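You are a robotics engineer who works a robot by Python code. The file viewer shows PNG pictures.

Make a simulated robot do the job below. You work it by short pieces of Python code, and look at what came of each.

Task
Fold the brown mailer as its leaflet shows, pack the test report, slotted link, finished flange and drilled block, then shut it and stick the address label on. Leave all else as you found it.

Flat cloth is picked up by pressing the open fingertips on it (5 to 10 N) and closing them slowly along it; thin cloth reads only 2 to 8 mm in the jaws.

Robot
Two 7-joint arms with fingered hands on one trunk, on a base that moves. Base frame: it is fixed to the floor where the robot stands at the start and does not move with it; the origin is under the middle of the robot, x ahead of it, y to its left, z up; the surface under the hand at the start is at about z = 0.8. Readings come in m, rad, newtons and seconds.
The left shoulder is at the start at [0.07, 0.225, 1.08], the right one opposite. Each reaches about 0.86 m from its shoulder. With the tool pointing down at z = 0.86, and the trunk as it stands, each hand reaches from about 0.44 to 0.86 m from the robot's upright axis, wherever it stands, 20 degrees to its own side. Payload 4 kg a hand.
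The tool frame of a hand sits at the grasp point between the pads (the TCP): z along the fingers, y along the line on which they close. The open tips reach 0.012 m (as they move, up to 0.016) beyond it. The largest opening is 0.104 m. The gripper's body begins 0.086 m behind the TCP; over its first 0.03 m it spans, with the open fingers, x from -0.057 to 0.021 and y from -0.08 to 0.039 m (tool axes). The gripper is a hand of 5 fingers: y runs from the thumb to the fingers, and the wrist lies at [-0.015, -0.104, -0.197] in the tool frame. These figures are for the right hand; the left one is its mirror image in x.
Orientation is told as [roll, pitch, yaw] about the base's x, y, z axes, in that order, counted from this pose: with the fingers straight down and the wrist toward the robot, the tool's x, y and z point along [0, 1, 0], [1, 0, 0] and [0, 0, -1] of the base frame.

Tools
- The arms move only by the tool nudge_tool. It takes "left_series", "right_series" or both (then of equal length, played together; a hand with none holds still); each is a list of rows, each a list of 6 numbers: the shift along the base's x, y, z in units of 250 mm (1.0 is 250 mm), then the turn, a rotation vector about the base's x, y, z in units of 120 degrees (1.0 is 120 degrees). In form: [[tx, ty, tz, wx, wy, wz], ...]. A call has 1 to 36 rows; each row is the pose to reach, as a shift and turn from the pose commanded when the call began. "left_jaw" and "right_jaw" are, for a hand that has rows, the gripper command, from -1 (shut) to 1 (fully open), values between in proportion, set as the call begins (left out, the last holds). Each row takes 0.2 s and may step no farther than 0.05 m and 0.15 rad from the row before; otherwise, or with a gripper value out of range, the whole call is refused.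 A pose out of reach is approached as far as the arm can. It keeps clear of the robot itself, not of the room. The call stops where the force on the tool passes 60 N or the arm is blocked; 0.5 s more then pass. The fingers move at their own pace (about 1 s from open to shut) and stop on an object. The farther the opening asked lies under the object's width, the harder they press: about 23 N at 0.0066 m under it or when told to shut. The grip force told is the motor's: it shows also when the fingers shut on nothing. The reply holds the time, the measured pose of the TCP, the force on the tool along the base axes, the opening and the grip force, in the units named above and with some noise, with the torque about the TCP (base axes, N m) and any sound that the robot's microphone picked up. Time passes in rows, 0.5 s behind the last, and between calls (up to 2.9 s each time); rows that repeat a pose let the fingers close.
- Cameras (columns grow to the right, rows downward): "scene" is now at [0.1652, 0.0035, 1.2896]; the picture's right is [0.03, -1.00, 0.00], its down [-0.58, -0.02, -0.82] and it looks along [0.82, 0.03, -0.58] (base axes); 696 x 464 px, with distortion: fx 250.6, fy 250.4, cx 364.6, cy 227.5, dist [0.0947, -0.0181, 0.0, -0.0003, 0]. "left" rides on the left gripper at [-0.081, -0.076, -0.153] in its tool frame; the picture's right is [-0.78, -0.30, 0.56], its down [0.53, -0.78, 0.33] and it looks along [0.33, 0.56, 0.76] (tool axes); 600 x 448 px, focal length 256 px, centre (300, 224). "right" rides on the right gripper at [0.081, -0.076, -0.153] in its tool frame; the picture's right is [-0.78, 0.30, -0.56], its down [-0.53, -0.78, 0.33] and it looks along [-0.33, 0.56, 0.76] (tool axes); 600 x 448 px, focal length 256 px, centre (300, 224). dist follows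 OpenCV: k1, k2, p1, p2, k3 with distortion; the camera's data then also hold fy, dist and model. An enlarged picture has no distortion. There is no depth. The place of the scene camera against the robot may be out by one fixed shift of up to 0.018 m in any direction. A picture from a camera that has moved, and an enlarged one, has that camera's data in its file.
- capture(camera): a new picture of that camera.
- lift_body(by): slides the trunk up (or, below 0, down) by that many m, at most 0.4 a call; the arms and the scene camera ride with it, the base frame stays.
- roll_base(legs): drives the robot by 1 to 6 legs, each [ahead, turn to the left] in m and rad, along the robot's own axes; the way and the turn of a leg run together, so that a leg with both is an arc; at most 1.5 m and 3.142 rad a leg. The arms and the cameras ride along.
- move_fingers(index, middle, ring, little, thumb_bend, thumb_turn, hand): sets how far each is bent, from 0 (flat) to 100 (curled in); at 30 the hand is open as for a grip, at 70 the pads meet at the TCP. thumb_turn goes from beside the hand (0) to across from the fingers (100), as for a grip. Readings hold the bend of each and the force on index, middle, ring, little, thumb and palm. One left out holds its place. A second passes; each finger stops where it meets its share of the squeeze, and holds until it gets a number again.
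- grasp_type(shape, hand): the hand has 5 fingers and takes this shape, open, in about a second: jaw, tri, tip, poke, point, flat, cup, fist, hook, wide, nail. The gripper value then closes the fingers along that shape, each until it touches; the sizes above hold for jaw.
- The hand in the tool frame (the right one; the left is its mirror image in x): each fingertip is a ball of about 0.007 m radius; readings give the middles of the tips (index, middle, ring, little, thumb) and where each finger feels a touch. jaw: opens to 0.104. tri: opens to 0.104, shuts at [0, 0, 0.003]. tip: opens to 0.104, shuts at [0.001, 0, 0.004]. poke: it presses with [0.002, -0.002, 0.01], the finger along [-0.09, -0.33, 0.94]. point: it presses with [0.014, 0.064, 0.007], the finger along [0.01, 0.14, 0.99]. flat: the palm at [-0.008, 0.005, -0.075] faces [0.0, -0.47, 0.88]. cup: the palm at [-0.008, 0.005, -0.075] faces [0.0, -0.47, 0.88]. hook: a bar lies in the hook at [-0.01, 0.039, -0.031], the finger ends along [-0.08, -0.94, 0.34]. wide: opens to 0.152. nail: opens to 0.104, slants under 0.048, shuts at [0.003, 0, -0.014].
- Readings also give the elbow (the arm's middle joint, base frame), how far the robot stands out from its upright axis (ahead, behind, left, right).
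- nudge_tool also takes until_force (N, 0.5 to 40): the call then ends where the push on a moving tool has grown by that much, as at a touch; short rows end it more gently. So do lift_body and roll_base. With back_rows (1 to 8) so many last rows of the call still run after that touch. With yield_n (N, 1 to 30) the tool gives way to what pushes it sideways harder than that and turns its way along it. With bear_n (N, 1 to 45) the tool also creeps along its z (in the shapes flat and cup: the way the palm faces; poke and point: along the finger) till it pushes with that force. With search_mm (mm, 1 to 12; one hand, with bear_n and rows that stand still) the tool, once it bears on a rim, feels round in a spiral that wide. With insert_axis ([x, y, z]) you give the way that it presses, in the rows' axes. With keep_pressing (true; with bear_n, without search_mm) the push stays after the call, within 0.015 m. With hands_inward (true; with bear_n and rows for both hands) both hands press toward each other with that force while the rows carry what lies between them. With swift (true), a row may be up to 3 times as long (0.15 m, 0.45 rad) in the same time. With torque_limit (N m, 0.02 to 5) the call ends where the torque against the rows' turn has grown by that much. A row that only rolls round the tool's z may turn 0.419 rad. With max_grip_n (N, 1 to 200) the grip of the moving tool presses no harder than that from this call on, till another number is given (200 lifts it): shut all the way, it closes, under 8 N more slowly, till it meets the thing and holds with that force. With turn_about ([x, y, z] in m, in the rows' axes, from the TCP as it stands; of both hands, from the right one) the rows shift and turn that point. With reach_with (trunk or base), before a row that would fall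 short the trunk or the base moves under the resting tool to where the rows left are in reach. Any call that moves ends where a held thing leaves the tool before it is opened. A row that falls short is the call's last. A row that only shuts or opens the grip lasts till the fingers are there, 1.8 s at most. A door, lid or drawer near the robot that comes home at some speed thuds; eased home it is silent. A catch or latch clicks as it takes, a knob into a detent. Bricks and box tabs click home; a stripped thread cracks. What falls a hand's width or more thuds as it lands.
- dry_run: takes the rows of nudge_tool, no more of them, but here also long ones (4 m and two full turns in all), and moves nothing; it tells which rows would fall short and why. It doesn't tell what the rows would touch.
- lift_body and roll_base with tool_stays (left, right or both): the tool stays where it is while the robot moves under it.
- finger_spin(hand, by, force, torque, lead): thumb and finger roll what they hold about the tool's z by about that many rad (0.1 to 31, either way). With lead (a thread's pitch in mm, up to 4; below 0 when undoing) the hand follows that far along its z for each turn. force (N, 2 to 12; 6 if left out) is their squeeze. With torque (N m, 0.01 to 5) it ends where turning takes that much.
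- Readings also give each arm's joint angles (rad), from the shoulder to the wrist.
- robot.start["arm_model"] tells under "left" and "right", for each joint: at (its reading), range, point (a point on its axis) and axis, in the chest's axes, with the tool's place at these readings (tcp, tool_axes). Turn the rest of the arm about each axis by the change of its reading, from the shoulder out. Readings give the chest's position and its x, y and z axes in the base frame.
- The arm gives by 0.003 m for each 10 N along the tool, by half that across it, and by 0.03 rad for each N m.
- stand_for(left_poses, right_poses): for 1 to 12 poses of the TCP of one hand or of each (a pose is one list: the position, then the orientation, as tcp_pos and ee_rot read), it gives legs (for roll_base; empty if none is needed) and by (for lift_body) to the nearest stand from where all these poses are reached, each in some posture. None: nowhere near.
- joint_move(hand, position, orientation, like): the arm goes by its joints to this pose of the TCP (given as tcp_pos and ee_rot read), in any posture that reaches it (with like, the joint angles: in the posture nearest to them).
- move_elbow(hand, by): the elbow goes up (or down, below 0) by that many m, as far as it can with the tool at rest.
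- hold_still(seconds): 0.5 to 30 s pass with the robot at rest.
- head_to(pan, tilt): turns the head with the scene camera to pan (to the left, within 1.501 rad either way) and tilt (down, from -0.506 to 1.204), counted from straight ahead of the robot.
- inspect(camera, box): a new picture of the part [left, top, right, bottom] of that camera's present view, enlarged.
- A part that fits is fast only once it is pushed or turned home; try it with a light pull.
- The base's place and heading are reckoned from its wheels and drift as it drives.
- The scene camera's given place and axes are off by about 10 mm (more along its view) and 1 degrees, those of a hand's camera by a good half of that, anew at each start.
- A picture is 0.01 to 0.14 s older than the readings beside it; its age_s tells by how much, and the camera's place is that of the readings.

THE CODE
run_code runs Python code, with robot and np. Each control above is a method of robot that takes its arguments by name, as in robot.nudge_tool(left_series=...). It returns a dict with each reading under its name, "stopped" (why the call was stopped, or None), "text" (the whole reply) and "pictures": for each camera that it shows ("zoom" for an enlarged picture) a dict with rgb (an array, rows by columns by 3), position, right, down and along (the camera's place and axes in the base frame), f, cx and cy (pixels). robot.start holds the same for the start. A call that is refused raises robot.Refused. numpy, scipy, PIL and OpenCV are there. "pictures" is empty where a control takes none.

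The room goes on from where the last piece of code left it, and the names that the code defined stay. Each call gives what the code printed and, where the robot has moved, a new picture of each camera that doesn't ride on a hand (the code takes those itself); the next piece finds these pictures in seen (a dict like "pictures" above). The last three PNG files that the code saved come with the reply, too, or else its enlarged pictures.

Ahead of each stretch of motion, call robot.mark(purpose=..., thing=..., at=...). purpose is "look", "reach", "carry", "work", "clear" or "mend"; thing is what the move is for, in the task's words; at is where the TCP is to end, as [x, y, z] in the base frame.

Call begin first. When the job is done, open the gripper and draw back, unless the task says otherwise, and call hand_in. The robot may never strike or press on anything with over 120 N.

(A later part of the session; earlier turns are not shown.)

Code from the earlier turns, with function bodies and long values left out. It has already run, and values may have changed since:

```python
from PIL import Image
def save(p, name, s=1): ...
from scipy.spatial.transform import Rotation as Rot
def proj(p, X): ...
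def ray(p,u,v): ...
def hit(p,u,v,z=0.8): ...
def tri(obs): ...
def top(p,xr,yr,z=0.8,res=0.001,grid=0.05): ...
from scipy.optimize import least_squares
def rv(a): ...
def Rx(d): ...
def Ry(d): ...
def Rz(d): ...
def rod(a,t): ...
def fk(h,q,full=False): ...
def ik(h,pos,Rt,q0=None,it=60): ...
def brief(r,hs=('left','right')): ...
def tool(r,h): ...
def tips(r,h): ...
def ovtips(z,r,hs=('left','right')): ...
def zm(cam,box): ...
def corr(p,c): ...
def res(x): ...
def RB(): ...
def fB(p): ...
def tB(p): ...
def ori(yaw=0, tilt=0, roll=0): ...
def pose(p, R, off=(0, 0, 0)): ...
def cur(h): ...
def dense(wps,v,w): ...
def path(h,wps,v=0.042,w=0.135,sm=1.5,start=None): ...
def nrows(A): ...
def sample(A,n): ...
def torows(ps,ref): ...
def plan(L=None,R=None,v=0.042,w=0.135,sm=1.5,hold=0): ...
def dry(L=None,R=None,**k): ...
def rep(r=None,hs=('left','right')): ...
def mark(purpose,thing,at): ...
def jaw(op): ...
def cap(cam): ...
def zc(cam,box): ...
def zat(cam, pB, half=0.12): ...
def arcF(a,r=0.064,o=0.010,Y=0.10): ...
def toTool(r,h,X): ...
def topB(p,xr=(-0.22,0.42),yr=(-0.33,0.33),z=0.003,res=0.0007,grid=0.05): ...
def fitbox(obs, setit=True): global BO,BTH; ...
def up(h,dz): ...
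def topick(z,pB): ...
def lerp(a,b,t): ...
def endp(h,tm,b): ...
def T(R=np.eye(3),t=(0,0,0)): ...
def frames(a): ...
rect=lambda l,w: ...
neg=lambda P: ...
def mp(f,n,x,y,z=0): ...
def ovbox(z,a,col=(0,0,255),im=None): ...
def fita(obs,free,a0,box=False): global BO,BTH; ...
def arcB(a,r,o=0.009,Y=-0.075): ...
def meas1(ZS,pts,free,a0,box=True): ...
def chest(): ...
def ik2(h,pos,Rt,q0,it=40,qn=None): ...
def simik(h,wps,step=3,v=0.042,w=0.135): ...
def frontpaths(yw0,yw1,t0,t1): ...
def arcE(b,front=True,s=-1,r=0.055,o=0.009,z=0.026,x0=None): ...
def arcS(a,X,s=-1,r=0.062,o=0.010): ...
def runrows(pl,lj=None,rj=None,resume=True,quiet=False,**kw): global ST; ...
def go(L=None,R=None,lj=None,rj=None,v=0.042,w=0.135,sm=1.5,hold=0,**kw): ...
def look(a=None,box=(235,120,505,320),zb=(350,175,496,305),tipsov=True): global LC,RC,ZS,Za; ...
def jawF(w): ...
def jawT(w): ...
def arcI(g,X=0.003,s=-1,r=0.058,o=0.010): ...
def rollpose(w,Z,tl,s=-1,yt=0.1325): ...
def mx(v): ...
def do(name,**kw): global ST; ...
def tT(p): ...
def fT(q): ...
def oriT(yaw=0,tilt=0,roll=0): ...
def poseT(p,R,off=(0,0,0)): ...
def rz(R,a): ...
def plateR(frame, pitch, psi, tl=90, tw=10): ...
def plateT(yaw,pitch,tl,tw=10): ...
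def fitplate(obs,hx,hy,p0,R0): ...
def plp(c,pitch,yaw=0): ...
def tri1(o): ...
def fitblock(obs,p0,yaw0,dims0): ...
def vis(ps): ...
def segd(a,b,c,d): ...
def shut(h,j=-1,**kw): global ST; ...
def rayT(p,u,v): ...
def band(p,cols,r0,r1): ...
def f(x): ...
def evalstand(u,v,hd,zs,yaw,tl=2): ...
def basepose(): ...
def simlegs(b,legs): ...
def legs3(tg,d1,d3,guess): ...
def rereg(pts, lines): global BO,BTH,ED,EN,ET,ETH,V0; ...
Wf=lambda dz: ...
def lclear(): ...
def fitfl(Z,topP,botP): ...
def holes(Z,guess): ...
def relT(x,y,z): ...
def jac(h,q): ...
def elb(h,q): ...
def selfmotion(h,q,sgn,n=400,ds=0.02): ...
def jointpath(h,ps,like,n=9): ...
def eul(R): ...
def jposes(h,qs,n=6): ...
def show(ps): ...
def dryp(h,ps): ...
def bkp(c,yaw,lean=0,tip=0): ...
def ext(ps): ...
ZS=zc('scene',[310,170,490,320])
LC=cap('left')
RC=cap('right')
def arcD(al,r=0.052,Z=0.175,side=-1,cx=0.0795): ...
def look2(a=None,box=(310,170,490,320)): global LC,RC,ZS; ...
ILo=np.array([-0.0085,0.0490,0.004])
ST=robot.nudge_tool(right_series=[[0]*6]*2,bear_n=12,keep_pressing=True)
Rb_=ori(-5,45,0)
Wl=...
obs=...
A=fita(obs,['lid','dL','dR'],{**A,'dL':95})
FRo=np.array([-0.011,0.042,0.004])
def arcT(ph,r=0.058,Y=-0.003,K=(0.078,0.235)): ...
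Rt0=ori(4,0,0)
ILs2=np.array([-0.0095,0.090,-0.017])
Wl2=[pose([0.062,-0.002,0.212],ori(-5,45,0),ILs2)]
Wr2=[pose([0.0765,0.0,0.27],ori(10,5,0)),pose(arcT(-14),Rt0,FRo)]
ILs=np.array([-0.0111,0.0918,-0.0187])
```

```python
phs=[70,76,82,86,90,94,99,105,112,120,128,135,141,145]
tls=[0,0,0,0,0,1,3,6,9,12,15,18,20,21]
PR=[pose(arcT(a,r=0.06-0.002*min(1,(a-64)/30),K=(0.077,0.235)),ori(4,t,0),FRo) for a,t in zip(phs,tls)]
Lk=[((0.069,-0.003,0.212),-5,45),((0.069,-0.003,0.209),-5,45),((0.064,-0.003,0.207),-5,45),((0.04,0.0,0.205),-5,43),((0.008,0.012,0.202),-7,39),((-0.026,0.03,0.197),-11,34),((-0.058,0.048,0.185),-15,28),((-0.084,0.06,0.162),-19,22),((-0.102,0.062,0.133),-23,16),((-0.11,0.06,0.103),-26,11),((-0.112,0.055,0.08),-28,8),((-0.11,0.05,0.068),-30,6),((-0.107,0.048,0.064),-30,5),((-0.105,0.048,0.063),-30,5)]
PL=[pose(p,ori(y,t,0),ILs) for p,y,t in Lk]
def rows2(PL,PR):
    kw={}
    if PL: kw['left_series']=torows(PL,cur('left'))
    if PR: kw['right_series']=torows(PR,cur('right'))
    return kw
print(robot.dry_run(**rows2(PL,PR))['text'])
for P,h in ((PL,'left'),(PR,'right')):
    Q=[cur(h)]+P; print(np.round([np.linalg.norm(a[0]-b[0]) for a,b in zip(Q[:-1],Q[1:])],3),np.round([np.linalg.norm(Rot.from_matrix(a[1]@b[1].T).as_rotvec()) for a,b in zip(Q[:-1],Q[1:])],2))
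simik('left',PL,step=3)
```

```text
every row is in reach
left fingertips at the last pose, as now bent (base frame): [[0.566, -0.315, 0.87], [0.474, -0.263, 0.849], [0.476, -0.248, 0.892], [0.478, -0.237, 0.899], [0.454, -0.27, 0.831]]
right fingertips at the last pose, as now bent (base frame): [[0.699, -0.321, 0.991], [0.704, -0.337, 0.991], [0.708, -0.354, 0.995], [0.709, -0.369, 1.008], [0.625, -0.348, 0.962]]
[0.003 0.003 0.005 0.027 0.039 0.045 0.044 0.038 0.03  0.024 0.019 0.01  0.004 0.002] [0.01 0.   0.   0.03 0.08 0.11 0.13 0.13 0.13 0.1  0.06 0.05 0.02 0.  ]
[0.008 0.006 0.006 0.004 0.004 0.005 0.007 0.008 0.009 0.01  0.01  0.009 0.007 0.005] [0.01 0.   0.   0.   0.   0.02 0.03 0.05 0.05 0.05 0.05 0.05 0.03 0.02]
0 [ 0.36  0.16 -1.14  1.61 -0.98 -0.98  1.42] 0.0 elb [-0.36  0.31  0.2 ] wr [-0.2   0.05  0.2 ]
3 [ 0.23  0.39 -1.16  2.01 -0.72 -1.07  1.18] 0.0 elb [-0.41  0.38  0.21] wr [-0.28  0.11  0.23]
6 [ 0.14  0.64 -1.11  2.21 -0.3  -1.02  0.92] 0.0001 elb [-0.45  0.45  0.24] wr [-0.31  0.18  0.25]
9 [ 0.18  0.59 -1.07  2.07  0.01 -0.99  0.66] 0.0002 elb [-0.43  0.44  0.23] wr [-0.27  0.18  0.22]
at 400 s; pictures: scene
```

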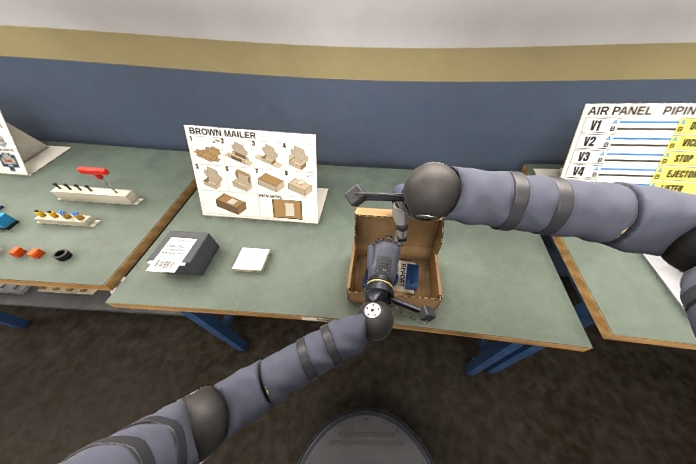

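```python
ST=robot.nudge_tool(**rows2(PL,PR)); rep()
print([tB(t).round(3) for t in tips(ST,'left')][:1],[tB(t).round(3) for t in tips(ST,'right')])
look2()
```

```text
t 404.5 stopped: None
  left B [-0.1717  0.1023  0.0358] yaw,tilt,roll [-29.6   4.3   0.1] F [ 0.5  0.3 -0.9] T [-0.02  0.02  0.03] open 0.1075 grip 0.0 ff [0.1, 0.1, 0.0, 0.0, 0.1, 0.0] elb [-0.4   0.46  0.24]
  right B [-0.0099  0.0071  0.1836] yaw,tilt,roll [ 4.1 21.6 -0.4] F [-2.6 -1.4  7. ] T [-0.04 -0.29 -0.05] open 0.0689 grip 0.1 ff [1.2, 5.4, 0.0, 0.0, 0.0, 0.0] elb [-0.17 -0.32  0.39]
   right_touch : [[0.0096, 0.0449, 0.0106], [-0.0114, 0.0412, 0.0119], None, None, None]
   left joints allow a turn about the tool's z of : [2.967, -1.745]
   right joints allow a turn about the tool's z of : [1.396, -1.571]
[array([-0.097,  0.047,  0.065])] [array([0.03 , 0.016, 0.195]), array([ 0.031, -0.   ,  0.195]), array([ 0.031, -0.019,  0.199]), array([ 0.029, -0.033,  0.213]), array([-0.048,  0.004,  0.165])]
at 405 s; pictures: scene, a.png, b.png, c.png
```

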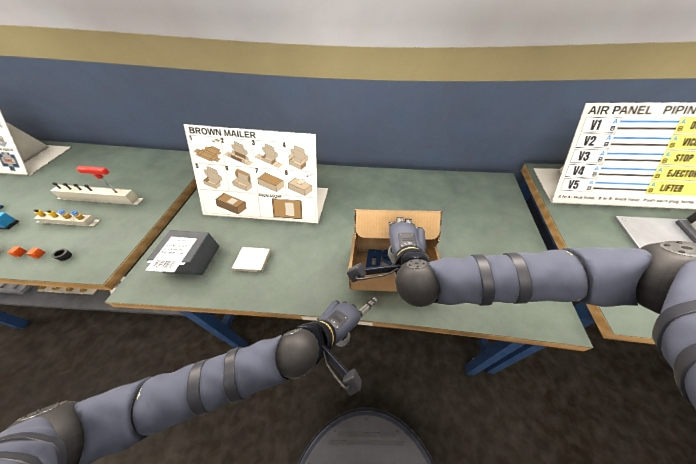

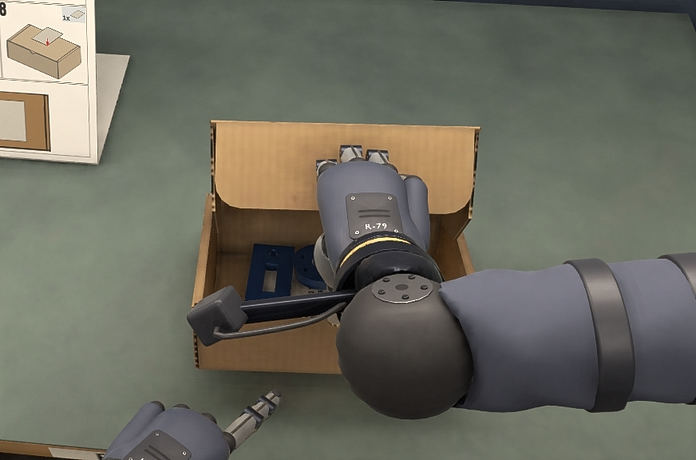

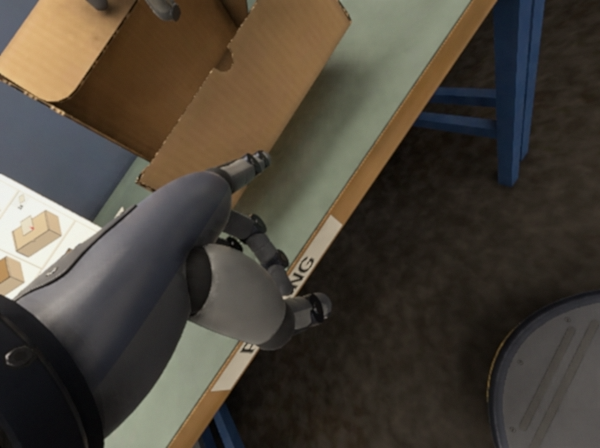

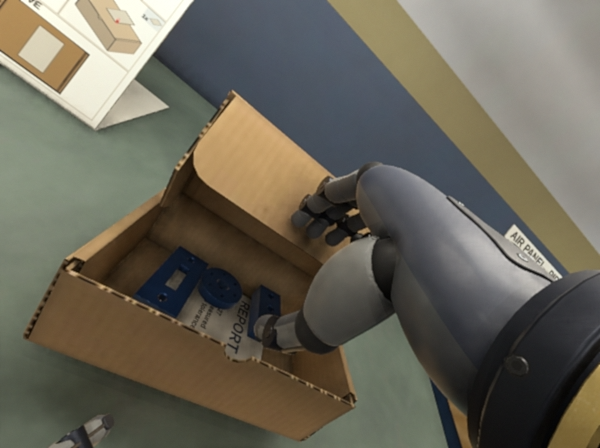

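```python
def fit6(obs,free,a0):
    def f(x):
        a={**a0,**dict(zip(free,x[6:]))}; fr=frames(a); R=RB()@rv(x[3:6]); o=fB(x[:3])
        return np.concatenate([proj(p,o+R@mp(fr,*m))-[u,v] for p,u,v,m in obs])
    s=least_squares(f,[0]*6+[a0.get(k,0) for k in free],x_scale=[0.001]*3+[0.01]*3+[1]*len(free))
    print('pos',s.x[:3].round(4),'rot',np.degrees(s.x[3:6]).round(1),dict(zip(free,s.x[6:].round(1).tolist())),'res',s.fun.round(0)); return s.x
obs=[(ZS,197,368,('base',-0.081,0.1225)),(RC,24,336,('base',-0.081,0.1225)),(RC,300,441,('base',-0.081,-0.1225)),(LC,351,20,('base',-0.081,-0.1225)),
     (RC,66,262,('F',0.076,0.121)),(RC,355,405,('F',0.076,-0.121)),(LC,138,183,('F',0.076,0.121)),(ZS,210,121,('lid',0.155,0.113)),(ZS,480,127,('lid',0.155,-0.113)),(RC,230,89,('lid',0.155,0.113)),
     (ZS,232,207,('tuck',0.074,0.088)),(ZS,452,213,('tuck',0.074,-0.088)),(RC,205,183,('tuck',0.074,0.088)),(LC,55,101,('tuck',0.074,0.088)),(ZS,207,195,('B',0.078,0.121))]
fr=frames(A); print([mp(fr,*o[3]).round(3) for o in obs[4:6]])
x=fit6(obs,['lid','tuck'],{**A,'tuck':135})
```

```text
[array([-0.087, -0.121,  0.078]), array([-0.087,  0.121,  0.078])]
pos [0.0085 0.0641 0.022 ] rot [31.6 32.  44.3] {'lid': 40.0, 'tuck': 137.2} res [  45.    2.   44.   57.  -63.  -73.  -36.   95.  216.   67. -147. -117.  144. -112.   52.  -14.  -85.   11.   59.   24.   27.  -11.  -87.   -8.   26.    9.   36.  -22.  -67.   10.]
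at 405 s; pictures: none, as the robot has not moved
```

```python
obs[4]=(RC,66,262,('F',0.076,-0.121)); obs[5]=(RC,355,405,('F',0.076,0.121)); obs[6]=(LC,138,183,('F',0.076,-0.121))
print([mp(fr,*o[3]).round(3) for o in obs[10:]])
x=fit6(obs,['lid','tuck'],{**A,'tuck':135})
```

```text
[array([0.074, 0.088, 0.309]), array([ 0.074, -0.088,  0.309]), array([0.074, 0.088, 0.309]), array([0.074, 0.088, 0.309]), array([0.084, 0.121, 0.08 ])]
pos [0.0203 0.0003 0.0226] rot [-1.  16.5  1.5] {'lid': 34.1, 'tuck': 105.1} res [ -2.  -2.  -0.   1.   2.   2.  -3.   1.  -2.   2.   0.  -1.  -1.   0.  -3.  -1.  -2.  -1.  -2.   3.   1.   1.  -4.   1.  -3.  -4.   8. -12.   4.  -3.]
at 405 s; pictures: none, as the robot has not moved
```

```python
mark('mend','brown mailer',fB([0.0,0.0,0.29]))
Wr=[pose([0.02,-0.003,0.203],ori(4,18,0),FRo),pose([0.014,-0.003,0.222],ori(4,12,0),FRo),pose([0.017,-0.003,0.25],ori(4,6,0),FRo),pose([0.035,-0.003,0.275],ori(4,0,0),FRo),pose([0.06,-0.003,0.295],ori(4,-4,0),FRo)]
go(R=Wr,v=0.009,resume=False)
look2()
```

```text
t 408.5 stopped: None
  right B [0.0217 0.0031 0.3001] yaw,tilt,roll [ 3.9 -4.5 -0.1] F [-0.3  0.9  0.3] T [-0.02  0.    0.  ] open 0.0689 grip 0.1 ff [0.0, 0.1, 0.0, 0.1, 0.1, 0.0] elb [-0.15 -0.32  0.47]
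   right joints allow a turn about the tool's z of : [2.269, -3.491]
at 409 s; pictures: scene, a.png, b.png, c.png
```

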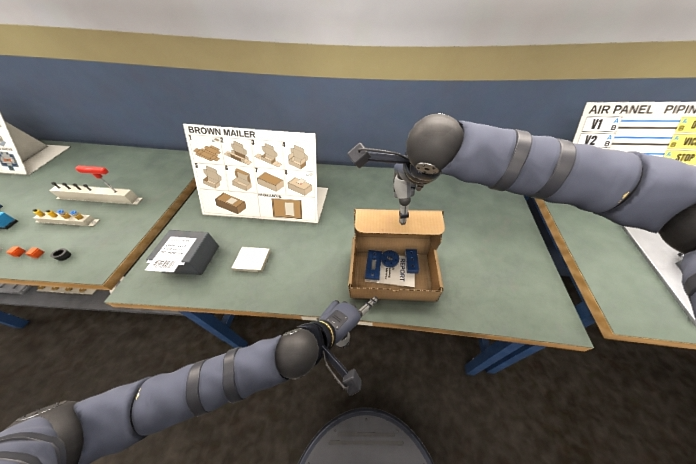

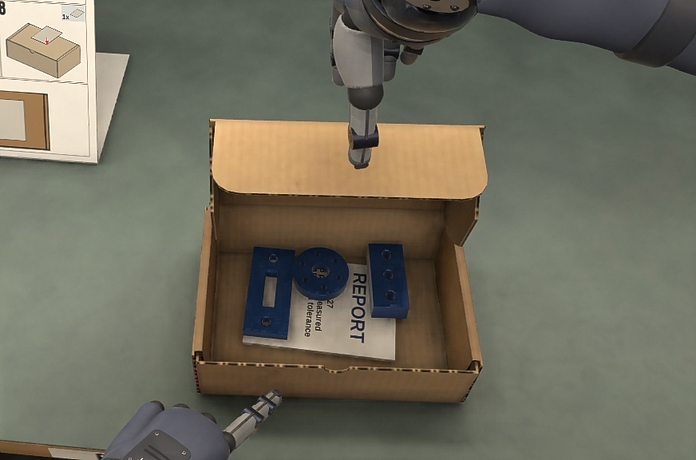

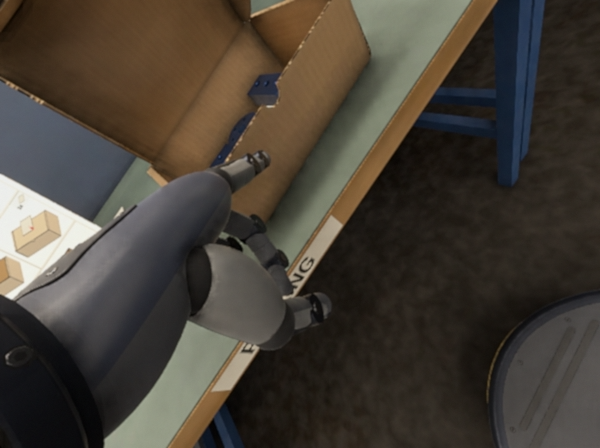

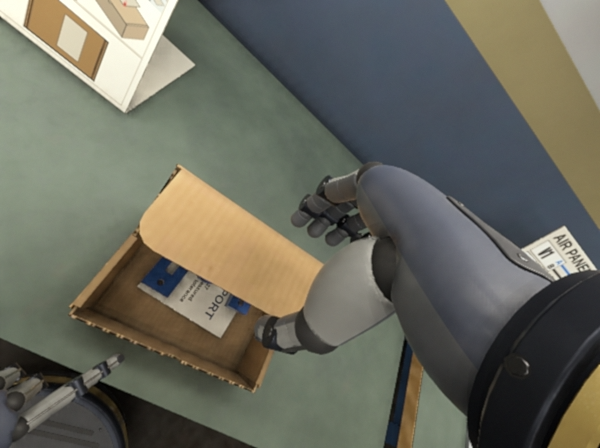

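```python
Zt1=zc('right',[50,140,350,410]); save(Zt1,'b.png'); Zt2=zc('scene',[335,195,460,310]); save(Zt2,'a.png')
obs=[(ZS,200,393,('base',-0.081,0.1225)),(ZS,463,403,('base',-0.081,-0.1225)),(LC,370,58,('base',-0.081,-0.1225)),(RC,69,313,('F',0.076,-0.121)),(RC,254,390,('F',0.076,0.121)),
     (ZS,209,120,('lid',0.155,0.113)),(ZS,485,126,('lid',0.155,-0.113)),(RC,178,163,('lid',0.155,0.113)),(ZS,206,209,('B',0.078,0.121)),(LC,148,171,('B',0.078,0.121)),
     (ZS,234,192,('tuck',0.074,0.088)),(ZS,466,199,('tuck',0.074,-0.088)),(RC,150,247,('tuck',0.074,0.088))]
x=fit6(obs,['lid','tuck'],{**A,'tuck':80,'lid':15})
A=fita(obs,['lid','tuck'],{**A,'tuck':80,'lid':15},box=True)
Image.fromarray(np.hstack([ovbox(LC,A),ovbox(RC,A)])).save('c.png')
```

```text
pos [ 0.0185 -0.0002 -0.0005] rot [0.  1.6 2.5] {'lid': 13.6, 'tuck': 83.3} res [-1.  1. -1. -1. -0.  0. -2.  1.  0.  1.  0. -1. -1. -1. -1.  1.  3. -4.  4.  1.  1.  0. -1. -1. -0.  2.]
{'B': 88, 'lid': 12.2, 'F': 85.7, 'eFR': 90, 'eBR': 90, 'dR': 94.0, 'sR': 90, 'mR': 90, 'iR': 90, 'eBL': 90, 'eFL': 90, 'sL': 90, 'mL': 90, 'iL': 90, 'dL': 91.6, 'tuck': 84.0} res [-0.8  0.3 -1.6 -1.  -0.3  1.3 -1.7  1.7 -0.6  1.5 -0.1 -2.3 -0.2 -2.2 -1.3  1.1  2.9 -4.6  2.1 -0.4  1.3  0.2 -0.2 -1.  -1.   2.8]
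box moved [ 0.0197 -0.0004  0.    ] 2.45
edge X at Y=+-0.2: [-0.1363, -0.1577]
at 409 s; pictures: b.png, a.png, c.png
```

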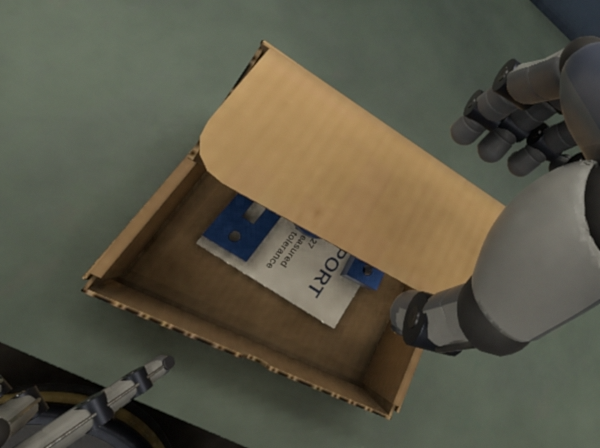

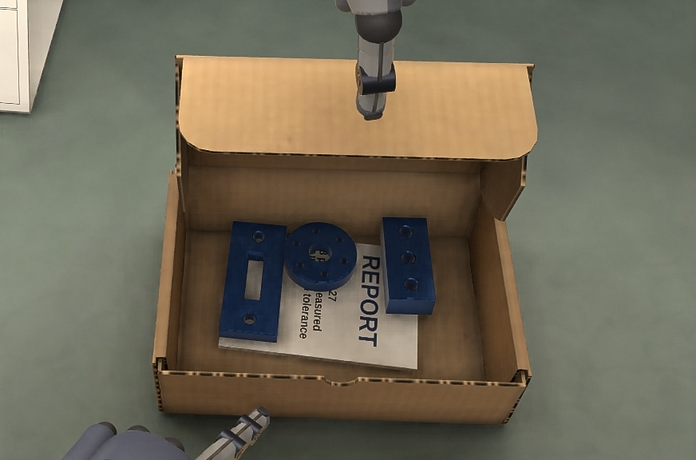

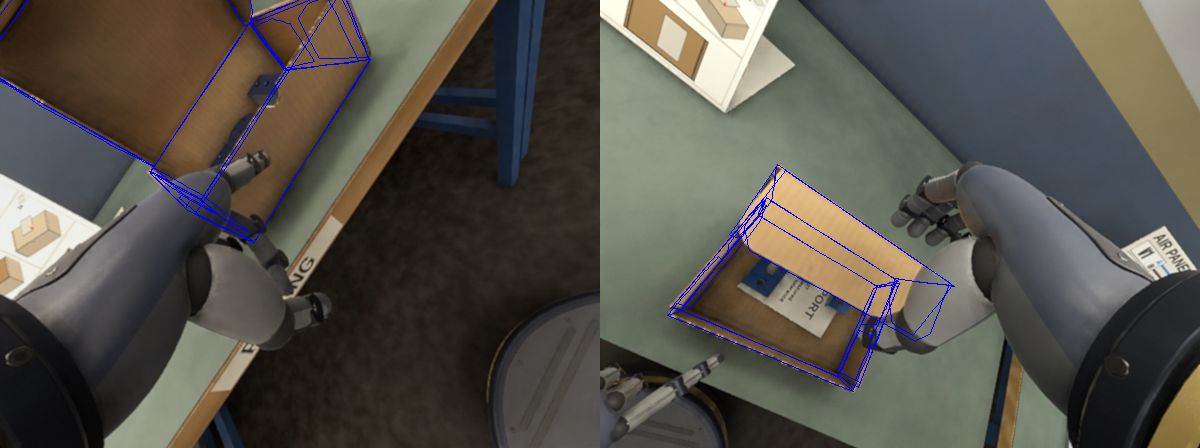

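```python
Hh=np.array([0.0837,0.080])
def wedge(lam,beta,r1=0.047,r2=0.047,off=0.008):
    l=np.radians(lam); t=np.radians(lam+180-beta)
    K=Hh+0.155*np.array([-np.sin(l),np.cos(l)])
    T=K+r1*np.array([-np.sin(t),np.cos(t)])+off*np.array([np.cos(t),np.sin(t)])
    F=K-r2*np.array([-np.sin(l),np.cos(l)])+off*np.array([np.cos(l),np.sin(l)])
    d=F-T; tip=K+0.074*np.array([-np.sin(t),np.cos(t)])
    return dict(K=K,T=T,F=F,tilt=np.degrees(np.arctan2(d[1],d[0])),op=np.linalg.norm(d)-0.014,tip=tip)
def fpose(F,tilt,op,yaw=3,Y=-0.003): return pose([F[0],Y,F[1]],ori(yaw,tilt,0),[-0.003,op/2+0.007,0.004])
for lam,beta in ((10,96),(25,96),(40,96),(50,72),(58,72),(63,72),(68,72)):
    w=wedge(lam,beta); print(lam,beta,{k:np.round(v,3) for k,v in w.items()})
Wr=[fpose([0.082,0.255],-14,0.069),fpose([0.082,0.218],-22,0.069),fpose(wedge(12,96,r2=0.024)['F'],-22,0.069),fpose(wedge(22,96,r2=0.033)['F'],-20,0.069),fpose(wedge(32,96,r2=0.041)['F'],-15,0.069),fpose(wedge(40,96,r2=0.046)['F'],-9,0.069)]
Wl=[pose([-0.135,0.135,0.085],ori(-38,6,0),ILs)]
r_=dry(L=Wl,R=Wr); simik('right',Wr,step=2)
```

```text
10 96 {'K': array([0.057, 0.233]), 'T': array([0.009, 0.237]), 'F': array([0.073, 0.188]), 'tilt': np.float64(-38.0), 'op': np.float64(0.067), 'tip': array([-0.017,  0.227])}
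25 96 {'K': array([0.018, 0.22 ]), 'T': array([-0.029,  0.213]), 'F': array([0.045, 0.181]), 'tilt': np.float64(-23.0), 'op': np.float64(0.067), 'tip': array([-0.052,  0.196])}
40 96 {'K': array([-0.016,  0.199]), 'T': array([-0.059,  0.179]), 'F': array([0.02 , 0.168]), 'tilt': np.float64(-8.0), 'op': np.float64(0.067), 'tip': array([-0.077,  0.157])}
50 72 {'K': array([-0.035,  0.18 ]), 'T': array([-0.06 ,  0.139]), 'F': array([0.006, 0.156]), 'tilt': np.float64(14.0), 'op': np.float64(0.054), 'tip': array([-0.063,  0.111])}
58 72 {'K': array([-0.048,  0.162]), 'T': array([-0.067,  0.118]), 'F': array([-0.004,  0.144]), 'tilt': np.float64(22.0), 'op': np.float64(0.054), 'tip': array([-0.066,  0.09 ])}
63 72 {'K': array([-0.054,  0.15 ]), 'T': array([-0.07 ,  0.105]), 'F': array([-0.009,  0.136]), 'tilt': np.float64(27.0), 'op': np.float64(0.054), 'tip': array([-0.066,  0.077])}
68 72 {'K': array([-0.06 ,  0.138]), 'T': array([-0.071,  0.092]), 'F': array([-0.013,  0.128]), 'tilt': np.float64(32.0), 'op': np.float64(0.054), 'tip': array([-0.065,  0.064])}
rows 7 every row is in reach
left fingertips at the last pose, as now bent (base frame): [[0.524, -0.24, 0.89], [0.442, -0.18, 0.869], [0.444, -0.165, 0.912], [0.447, -0.154, 0.919], [0.422, -0.185, 0.851]]
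right fingertips at the last pose, as now bent (base frame): [[0.706, -0.327, 0.966], [0.711, -0.343, 0.966], [0.717, -0.359, 0.97], [0.725, -0.372, 0.983], [0.628, -0.357, 0.981]]
0 [ 1.32  0.52 -1.27  1.8   0.9  -1.59  1.17] 0.0 elb [-0.18 -0.3   0.44] wr [-0.07 -0.01  0.5 ]
2 [ 1.11  0.35 -0.98  1.47  0.83 -1.7   0.83] 0.0 elb [-0.18 -0.25  0.38] wr [ 0.01 -0.02  0.47]
4 [ 0.9   0.37 -0.9   1.67  0.66 -1.73  0.87] 0.0003 elb [-0.22 -0.26  0.32] wr [-0.04 -0.02  0.42]
6 [ 0.75  0.41 -0.9   1.83  0.47 -1.66  0.91] 0.0001 elb [-0.25 -0.27  0.29] wr [-0.09 -0.02  0.39]
at 409 s; pictures: scene
```

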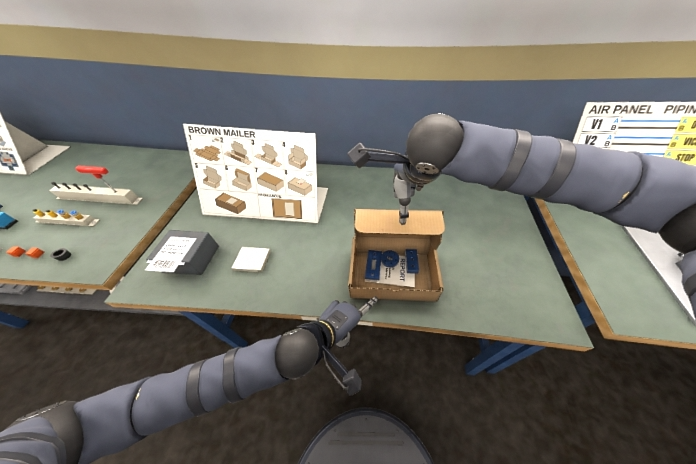

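```python
mark('work','brown mailer',fB([-0.03,0,0.095]))
Wr2=[w_+(0.03,) if i<2 else w_ for i,w_ in enumerate(Wr)]
go(L=Wl,R=Wr2,v=0.014,resume=False); print([tB(t).round(3) for t in tips(ST,'right')])
look2({**A,'lid':42})
```

```text
t 411.3 stopped: None
  left B [-0.2005  0.2004  0.059 ] yaw,tilt,roll [-37.8   5.7   0.6] F [0.3 0.2 0.8] T [0.   0.   0.02] open 0.1075 grip 0.0 ff [0.1, 0.0, 0.0, 0.1, 0.0, 0.0] elb [-0.43  0.55  0.32]
  right B [-0.0219 -0.0015  0.1789] yaw,tilt,roll [ 3.  -9.1  0.2] F [ 0.  -0.6  2.2] T [ 0.02 -0.08  0.  ] open 0.0724 grip 0.2 ff [1.3, 0.5, 0.0, 0.0, 1.0, 0.1] elb [-0.2  -0.31  0.41]
   right_touch : [[0.0064, 0.0385, 0.0093], [-0.011, 0.0384, 0.0076], None, None, [-0.0007, -0.0386, 0.0076]]
   left joints allow a turn about the tool's z of : [4.712, -2.094]
   right joints allow a turn about the tool's z of : [2.269, -3.491]
[array([0.02 , 0.007, 0.168]), array([ 0.019, -0.011,  0.168]), array([ 0.021, -0.028,  0.172]), array([ 0.026, -0.042,  0.185]), array([-0.066, -0.004,  0.183])]
at 411 s; pictures: scene, a.png, b.png, c.png
```

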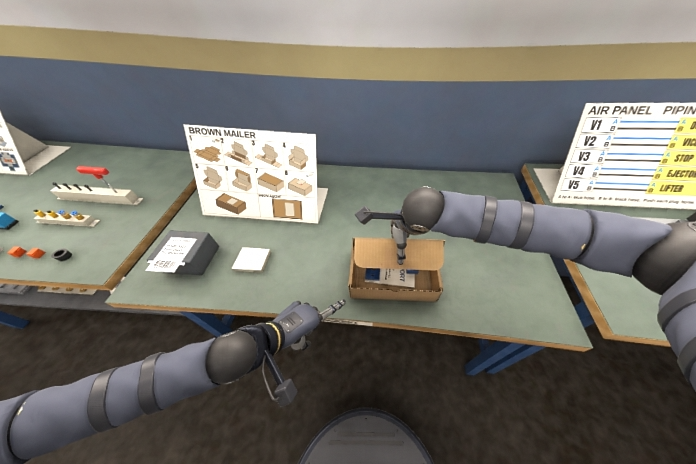

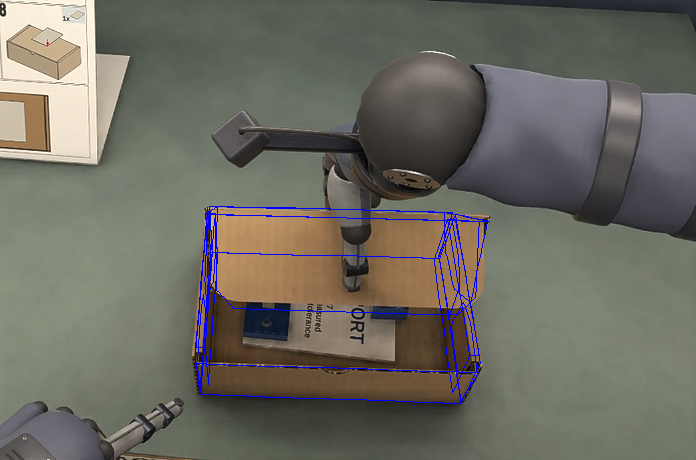

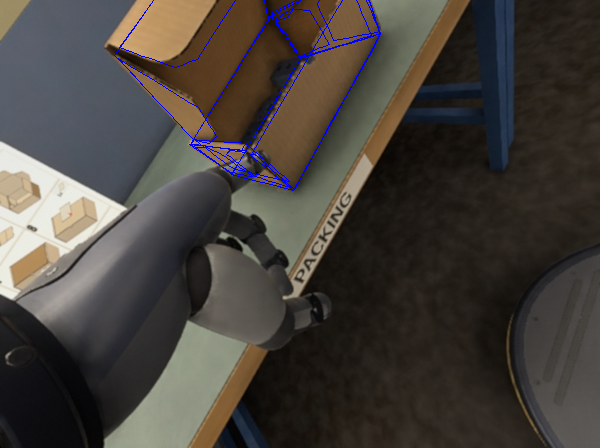

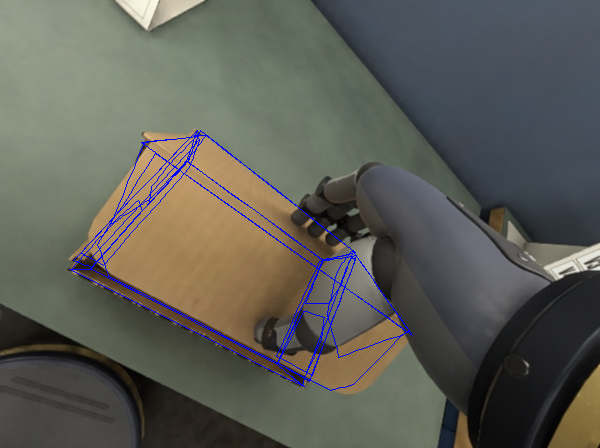

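```python
Zt1=zc('left',[95,20,295,170]); save(Zt1,'b.png'); Zt2=zc('scene',[340,228,400,305]); Zt3=zc('scene',[400,228,460,305]); Image.fromarray(np.hstack([Zt2['rgb'],Zt3['rgb']])).save('a.png'); Zt4=zc('left',[200,0,400,120]); save(Zt4,'c.png')
```

```text
at 411 s; pictures: b.png, a.png, c.png
```

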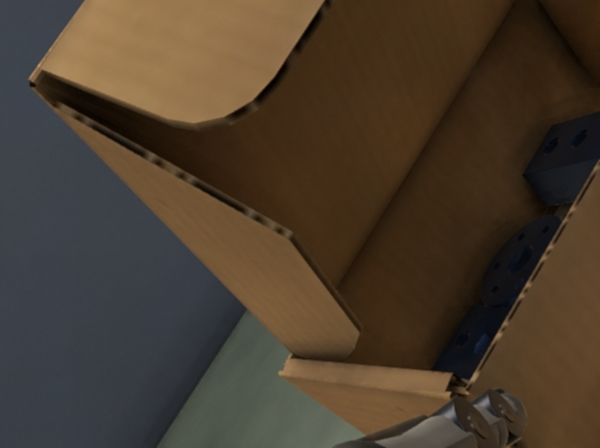

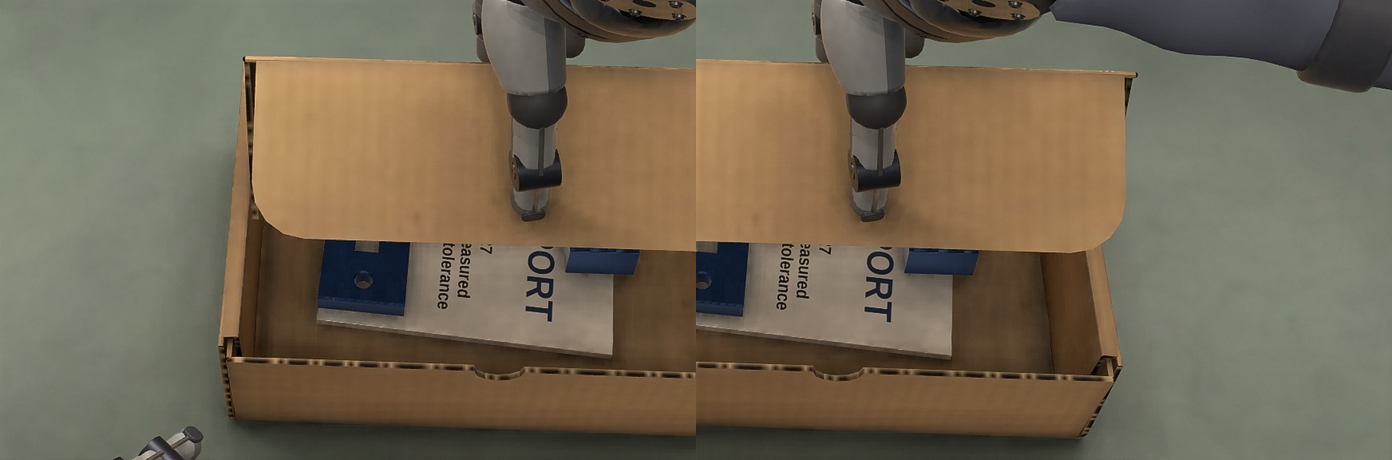

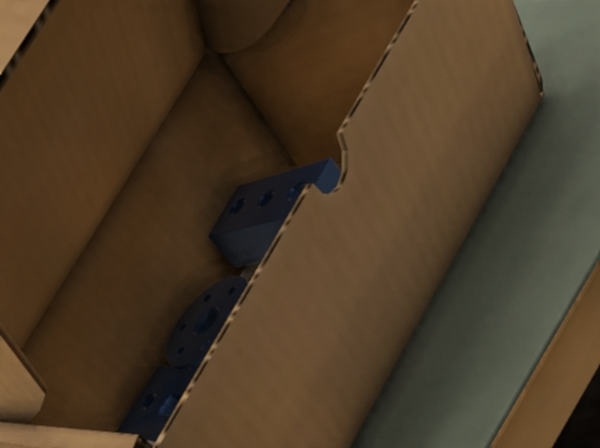

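```python
obs=[(Zt1,33,82,('lid',0.155,0.113)),(Zt2,246,58,('lid',0.155,0.113)),(Zt3,441,73,('lid',0.155,-0.113)),(Zt2,295,237,('tuck',0.074,0.088)),(Zt3,389,252,('tuck',0.074,-0.088)),(Zt1,252,103,('tuck',0.074,0.088))]
A=fita(obs,['lid','tuck'],{**A,'lid':40})
print('front wall top',[tB(hit(Z,*uv,0.879)).round(4) for Z,uv in [(Zt2,(330,361)),(Zt2,(600,371)),(Zt3,(330,377))]],'base',tB(hit(Zt2,235,419,0.8)).round(4),tB(hit(Zt3,386,437,0.8)).round(4))
fr=frames(A); print(mp(fr,'lid',0.155,0).round(4),mp(fr,'tuck',0.074,0).round(4),mp(fr,'lid',0,0).round(4))
```

```text
{'B': 88, 'lid': 39.2, 'F': 85.7, 'eFR': 90, 'eBR': 90, 'dR': 94.0, 'sR': 90, 'mR': 90, 'iR': 90, 'eBL': 90, 'eFL': 90, 'sL': 90, 'mL': 90, 'iL': 90, 'dL': 91.6, 'tuck': 82.6} res [  5.4  11.3  -2.1  -7.9  -1.9  -8.7   3.7  -4.   -8.1  -5.7  18.5 -14.4]
front wall top [array([-0.0866,  0.075 ,  0.079 ]), array([-0.0873, -0.0441,  0.079 ]), array([-0.0885, -0.0819,  0.079 ])] base [-0.0799  0.1216  0.    ] [-0.0801 -0.1239  0.    ]
[-0.01    0.      0.2034] [-0.0742  0.      0.1666] [0.0837 0.     0.08  ]
at 411 s; pictures: none, as the robot has not moved
```

```python
def wpose(lam,beta,r1=0.054,r2=0.046,op=None):
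    w=wedge(lam,beta,r1,r2); c=(w['T']+w['F'])/2; return pose([c[0],-0.003,c[1]],ori(3,w['tilt'],0),[-0.003,0,0.0035])
print(wedge(56,73,0.054,0.046))
go(R=[wpose(41,88),wpose(46,78),wpose(51,74),wpose(56,73)],rj=jaw(0.056),v=0.011,w=0.1,resume=False); print([tB(t).round(3) for t in tips(ST,'right')])
Zt1=zc('left',[130,0,390,195]); save(Zt1,'b.png'); Zt2=zc('scene',[335,225,460,310]); save(Zt2,'a.png'); RC=cap('right'); save(RC,'c.png')
```

```text
{'K': array([-0.04480082,  0.1666749 ]), 'T': array([-0.06823933,  0.11737342]), 'F': array([-0.00219155,  0.14758433]), 'tilt': np.float64(24.579826412909327), 'op': np.float64(0.0586292541520482), 'tip': array([-0.06643633,  0.09590835])}
t 413.4 stopped: None
  right B [-0.0376  0.0002  0.1367] yaw,tilt,roll [ 3.3 24.4 -0.1] F [-2.4  0.1  4.4] T [-0.01  0.08  0.03] open 0.0517 grip 1.1 ff [0.5, 0.7, 0.5, 0.1, 3.9, 0.1] elb [-0.23 -0.32  0.35]
   right_touch : [[0.0056, 0.0279, 0.0074], [-0.0111, 0.0267, 0.0069], [-0.0272, 0.0253, 0.003], None, [0.0, -0.0286, 0.0054]]
   right joints allow a turn about the tool's z of : [1.047, -1.745]
[array([-0.005,  0.007,  0.147]), array([-0.006, -0.009,  0.147]), array([-0.009, -0.026,  0.15 ]), array([-0.012, -0.042,  0.161]), array([-0.067, -0.003,  0.12 ])]
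at 413 s; pictures: scene, b.png, a.png, c.png
```

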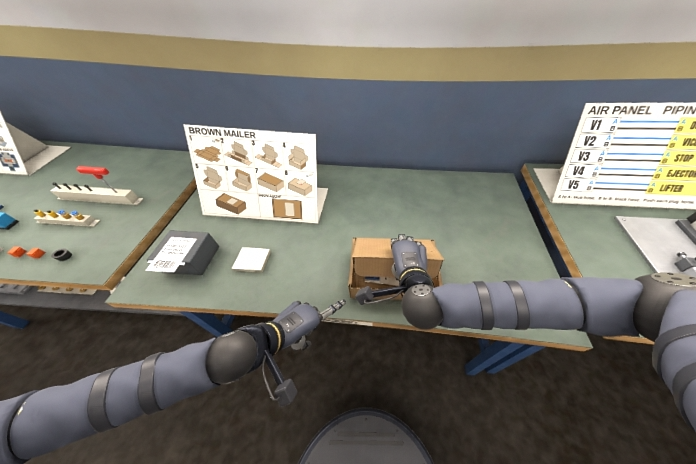

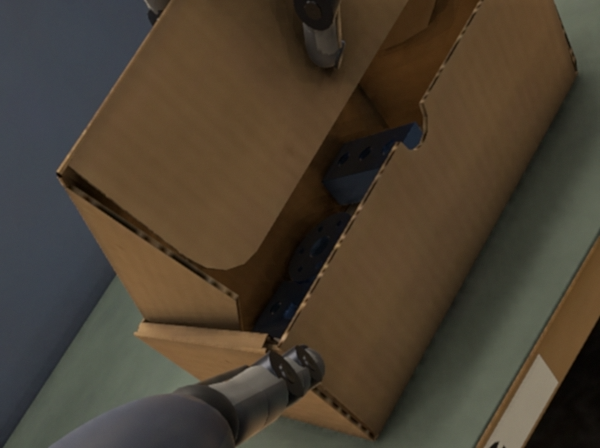

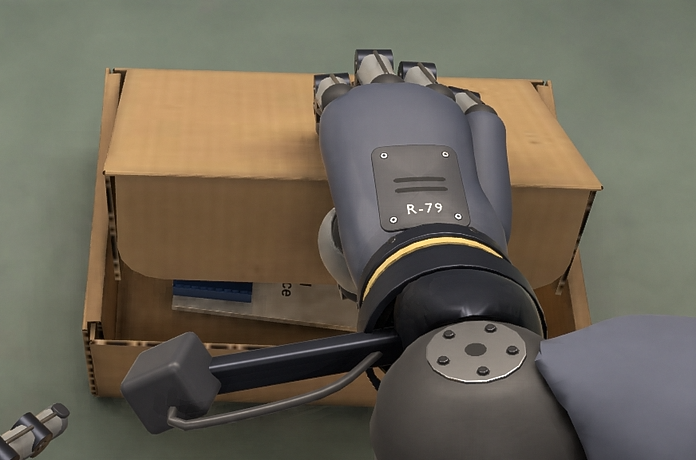

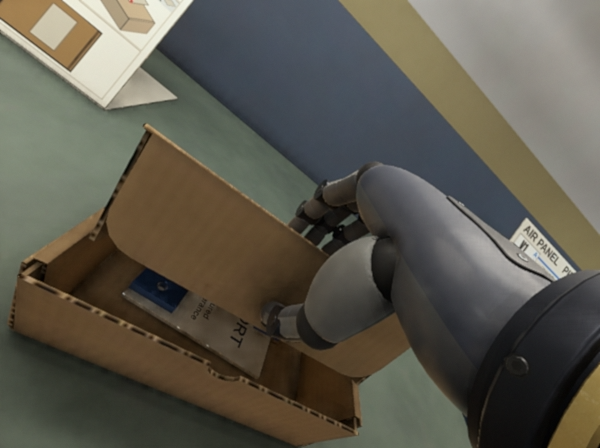

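```python
obs=[(Zt1,58,175,('lid',0.155,0.113)),(Zt2,103,172,('lid',0.155,0.113)),(Zt2,603,189,('lid',0.155,-0.113)),(RC,146,124,('lid',0.155,0.113)),(Zt1,256,251,('tuck',0.074,0.088)),(Zt2,158,277,('tuck',0.074,0.088)),(RC,123,253,('tuck',0.074,0.088)),
     (Zt2,97,396,('base',-0.081,0.1225)),(Zt1,374,438,('base',-0.081,0.1225)),(Zt1,577,70,('base',-0.081,-0.1225)),(RC,12,330,('base',-0.081,0.1225)),(RC,21,270,('F',0.076,-0.121)),(RC,358,432,('F',0.076,0.121)),(Zt1,137,333,('B',0.078,0.121))]
x=fit6(obs,['lid','tuck'],{**A,'lid':56,'tuck':104})
a_={**A,'lid':x[6],'tuck':x[7]}; fr=frames(a_); print('K',mp(fr,'lid',0.155,0).round(4),'tip',mp(fr,'tuck',0.074,0).round(4))
```

```text
pos [-0.0023  0.0004  0.0041] rot [ 0.   0.1 -0.2] {'lid': 58.2, 'tuck': 111.6} res [ 0.  1. -0. -4. -1. -5.  2.  3. -1.  7. -0.  2.  4.  5. -3.  0. -2. -3.  0.  0. -3. -0. -2.  4.  1.  3. -3. -6.]
K [-0.045   0.      0.1663] tip [-0.0607  0.      0.094 ]
at 413 s; pictures: none, as the robot has not moved
```

```python
def lidF(lam,r2=0.046): return wedge(lam,73,0.054,r2)['F']
Wr=[wpose(61,74),wpose(66,75),wpose(69,76),fpose(lidF(71),26,0.056),fpose(lidF(74),12,0.056),fpose(lidF(78),-2,0.056),fpose(lidF(83),-12,0.056)]
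go(R=Wr,v=0.011,w=0.11,resume=False); print([tB(t).round(3) for t in tips(ST,'right')])
Zt1=zc('left',[130,0,390,195]); save(Zt1,'b.png'); Zt2=zc('scene',[335,225,460,310]); save(Zt2,'a.png'); RC=cap('right'); save(RC,'c.png')
```

```text
t 416.1 stopped: stopped in row 11 (right hand): the held thing left the tool; the commanded pose is now the measured one
  right B [-0.0536 -0.0034  0.1137] yaw,tilt,roll [2.8 4.2 0. ] F [0.2 1.  1.3] T [-0.   -0.05 -0.01] open 0.0558 grip 0.1 ff [0.1, 1.8, 0.1, 0.1, 0.0, 0.0] elb [-0.22 -0.32  0.37]
   right_touch : [None, [-0.0069, 0.0349, 0.0113], None, None, None]
   right joints allow a turn about the tool's z of : [1.745, -1.047]
   stopped in row 11 (right hand) : the held thing left the tool; the commanded pose is now the measured one
[array([-0.019,  0.004,  0.112]), array([-0.017, -0.013,  0.112]), array([-0.017, -0.03 ,  0.117]), array([-0.014, -0.044,  0.129]), array([-0.089, -0.005,  0.108])]
at 416 s; pictures: scene, b.png, a.png, c.png
```

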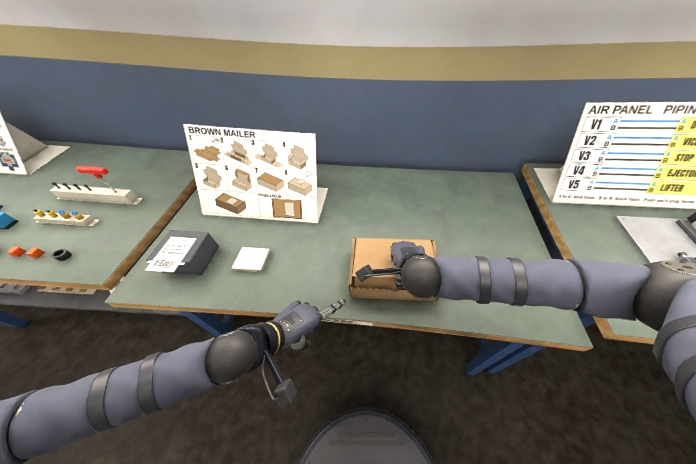

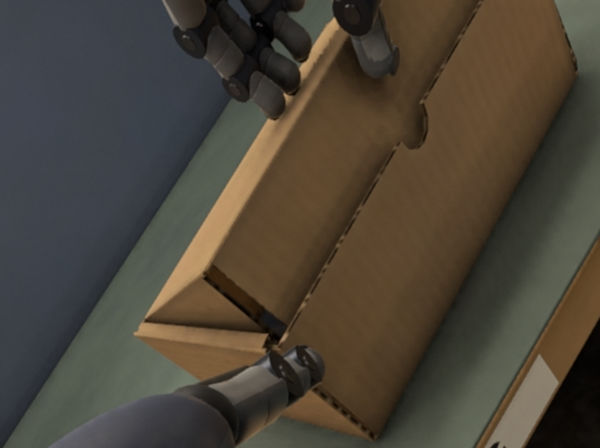

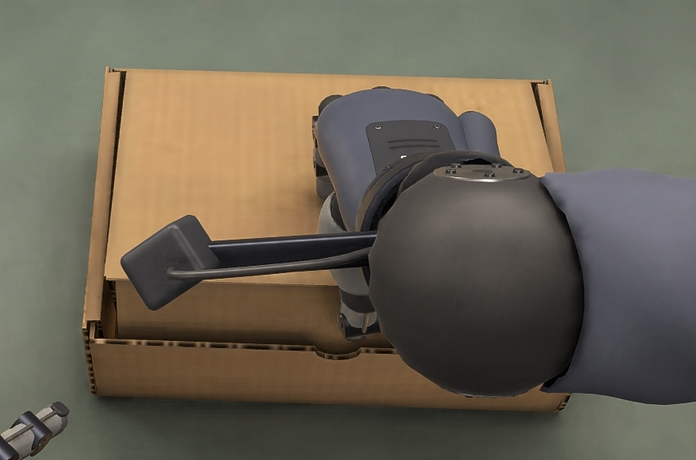

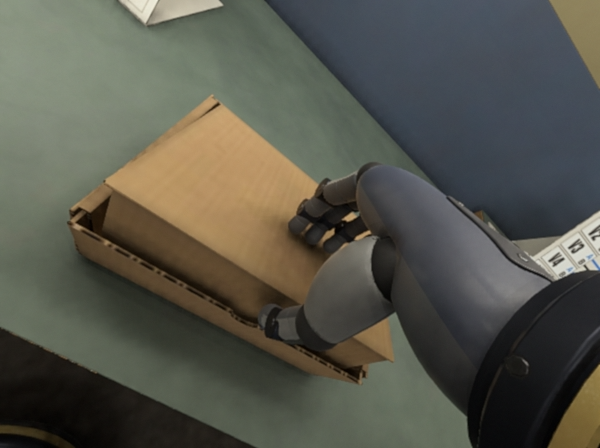

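```python
go(R=[fpose(lidF(80),-6,0.056),fpose(lidF(85),-13,0.056)],v=0.009,w=0.11,resume=False)
go(R=[fpose(lidF(85)+[0,-0.02],-13,0.056)],v=0.004,until_force=9,resume=False); print([tB(t).round(3) for t in tips(ST,'right')])
Zt1=zc('left',[130,0,390,195]); save(Zt1,'b.png'); Zt2=zc('scene',[335,225,460,310]); save(Zt2,'a.png'); RC=cap('right'); save(RC,'c.png')
```

```text
t 417.5 stopped: None
  right B [-0.0564 -0.0015  0.109 ] yaw,tilt,roll [  3.  -13.1   0.2] F [0.4 0.3 2.6] T [ 0.04 -0.08 -0.03] open 0.0552 grip 0.0 ff [1.6, 0.1, 0.0, 0.0, 0.0, 0.1] elb [-0.21 -0.31  0.38]
   right_touch : [[0.0102, 0.0379, 0.0122], None, None, None, None]
   right joints allow a turn about the tool's z of : [2.094, -3.491]
t 419.4 stopped: stopped in row 7 (right hand): the force on the tool changed by as much as was asked; the commanded pose now lies on the row's line, as far along as the tool got
  right B [-0.0577 -0.0017  0.0974] yaw,tilt,roll [  2.8 -12.6   0. ] F [-0.8 -0.5  4.7] T [ 0.01 -0.19 -0.02] open 0.0554 grip 0.0 ff [3.4, 1.1, 0.0, 0.0, 0.1, 0.0] elb [-0.21 -0.31  0.37]
   right_touch : [[0.0095, 0.0372, 0.0118], [-0.0062, 0.0346, 0.0116], None, None, None]
   right joints allow a turn about the tool's z of : [2.094, -3.491]
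   stopped in row 7 (right hand) : the force on the tool changed by as much as was asked; the commanded pose now lies on the row's line, as far along as the tool got
[array([-0.026,  0.005,  0.086]), array([-0.025, -0.011,  0.086]), array([-0.022, -0.028,  0.09 ]), array([-0.016, -0.042,  0.101]), array([-0.093, -0.003,  0.103])]
at 419 s; pictures: scene, b.png, a.png, c.png
```

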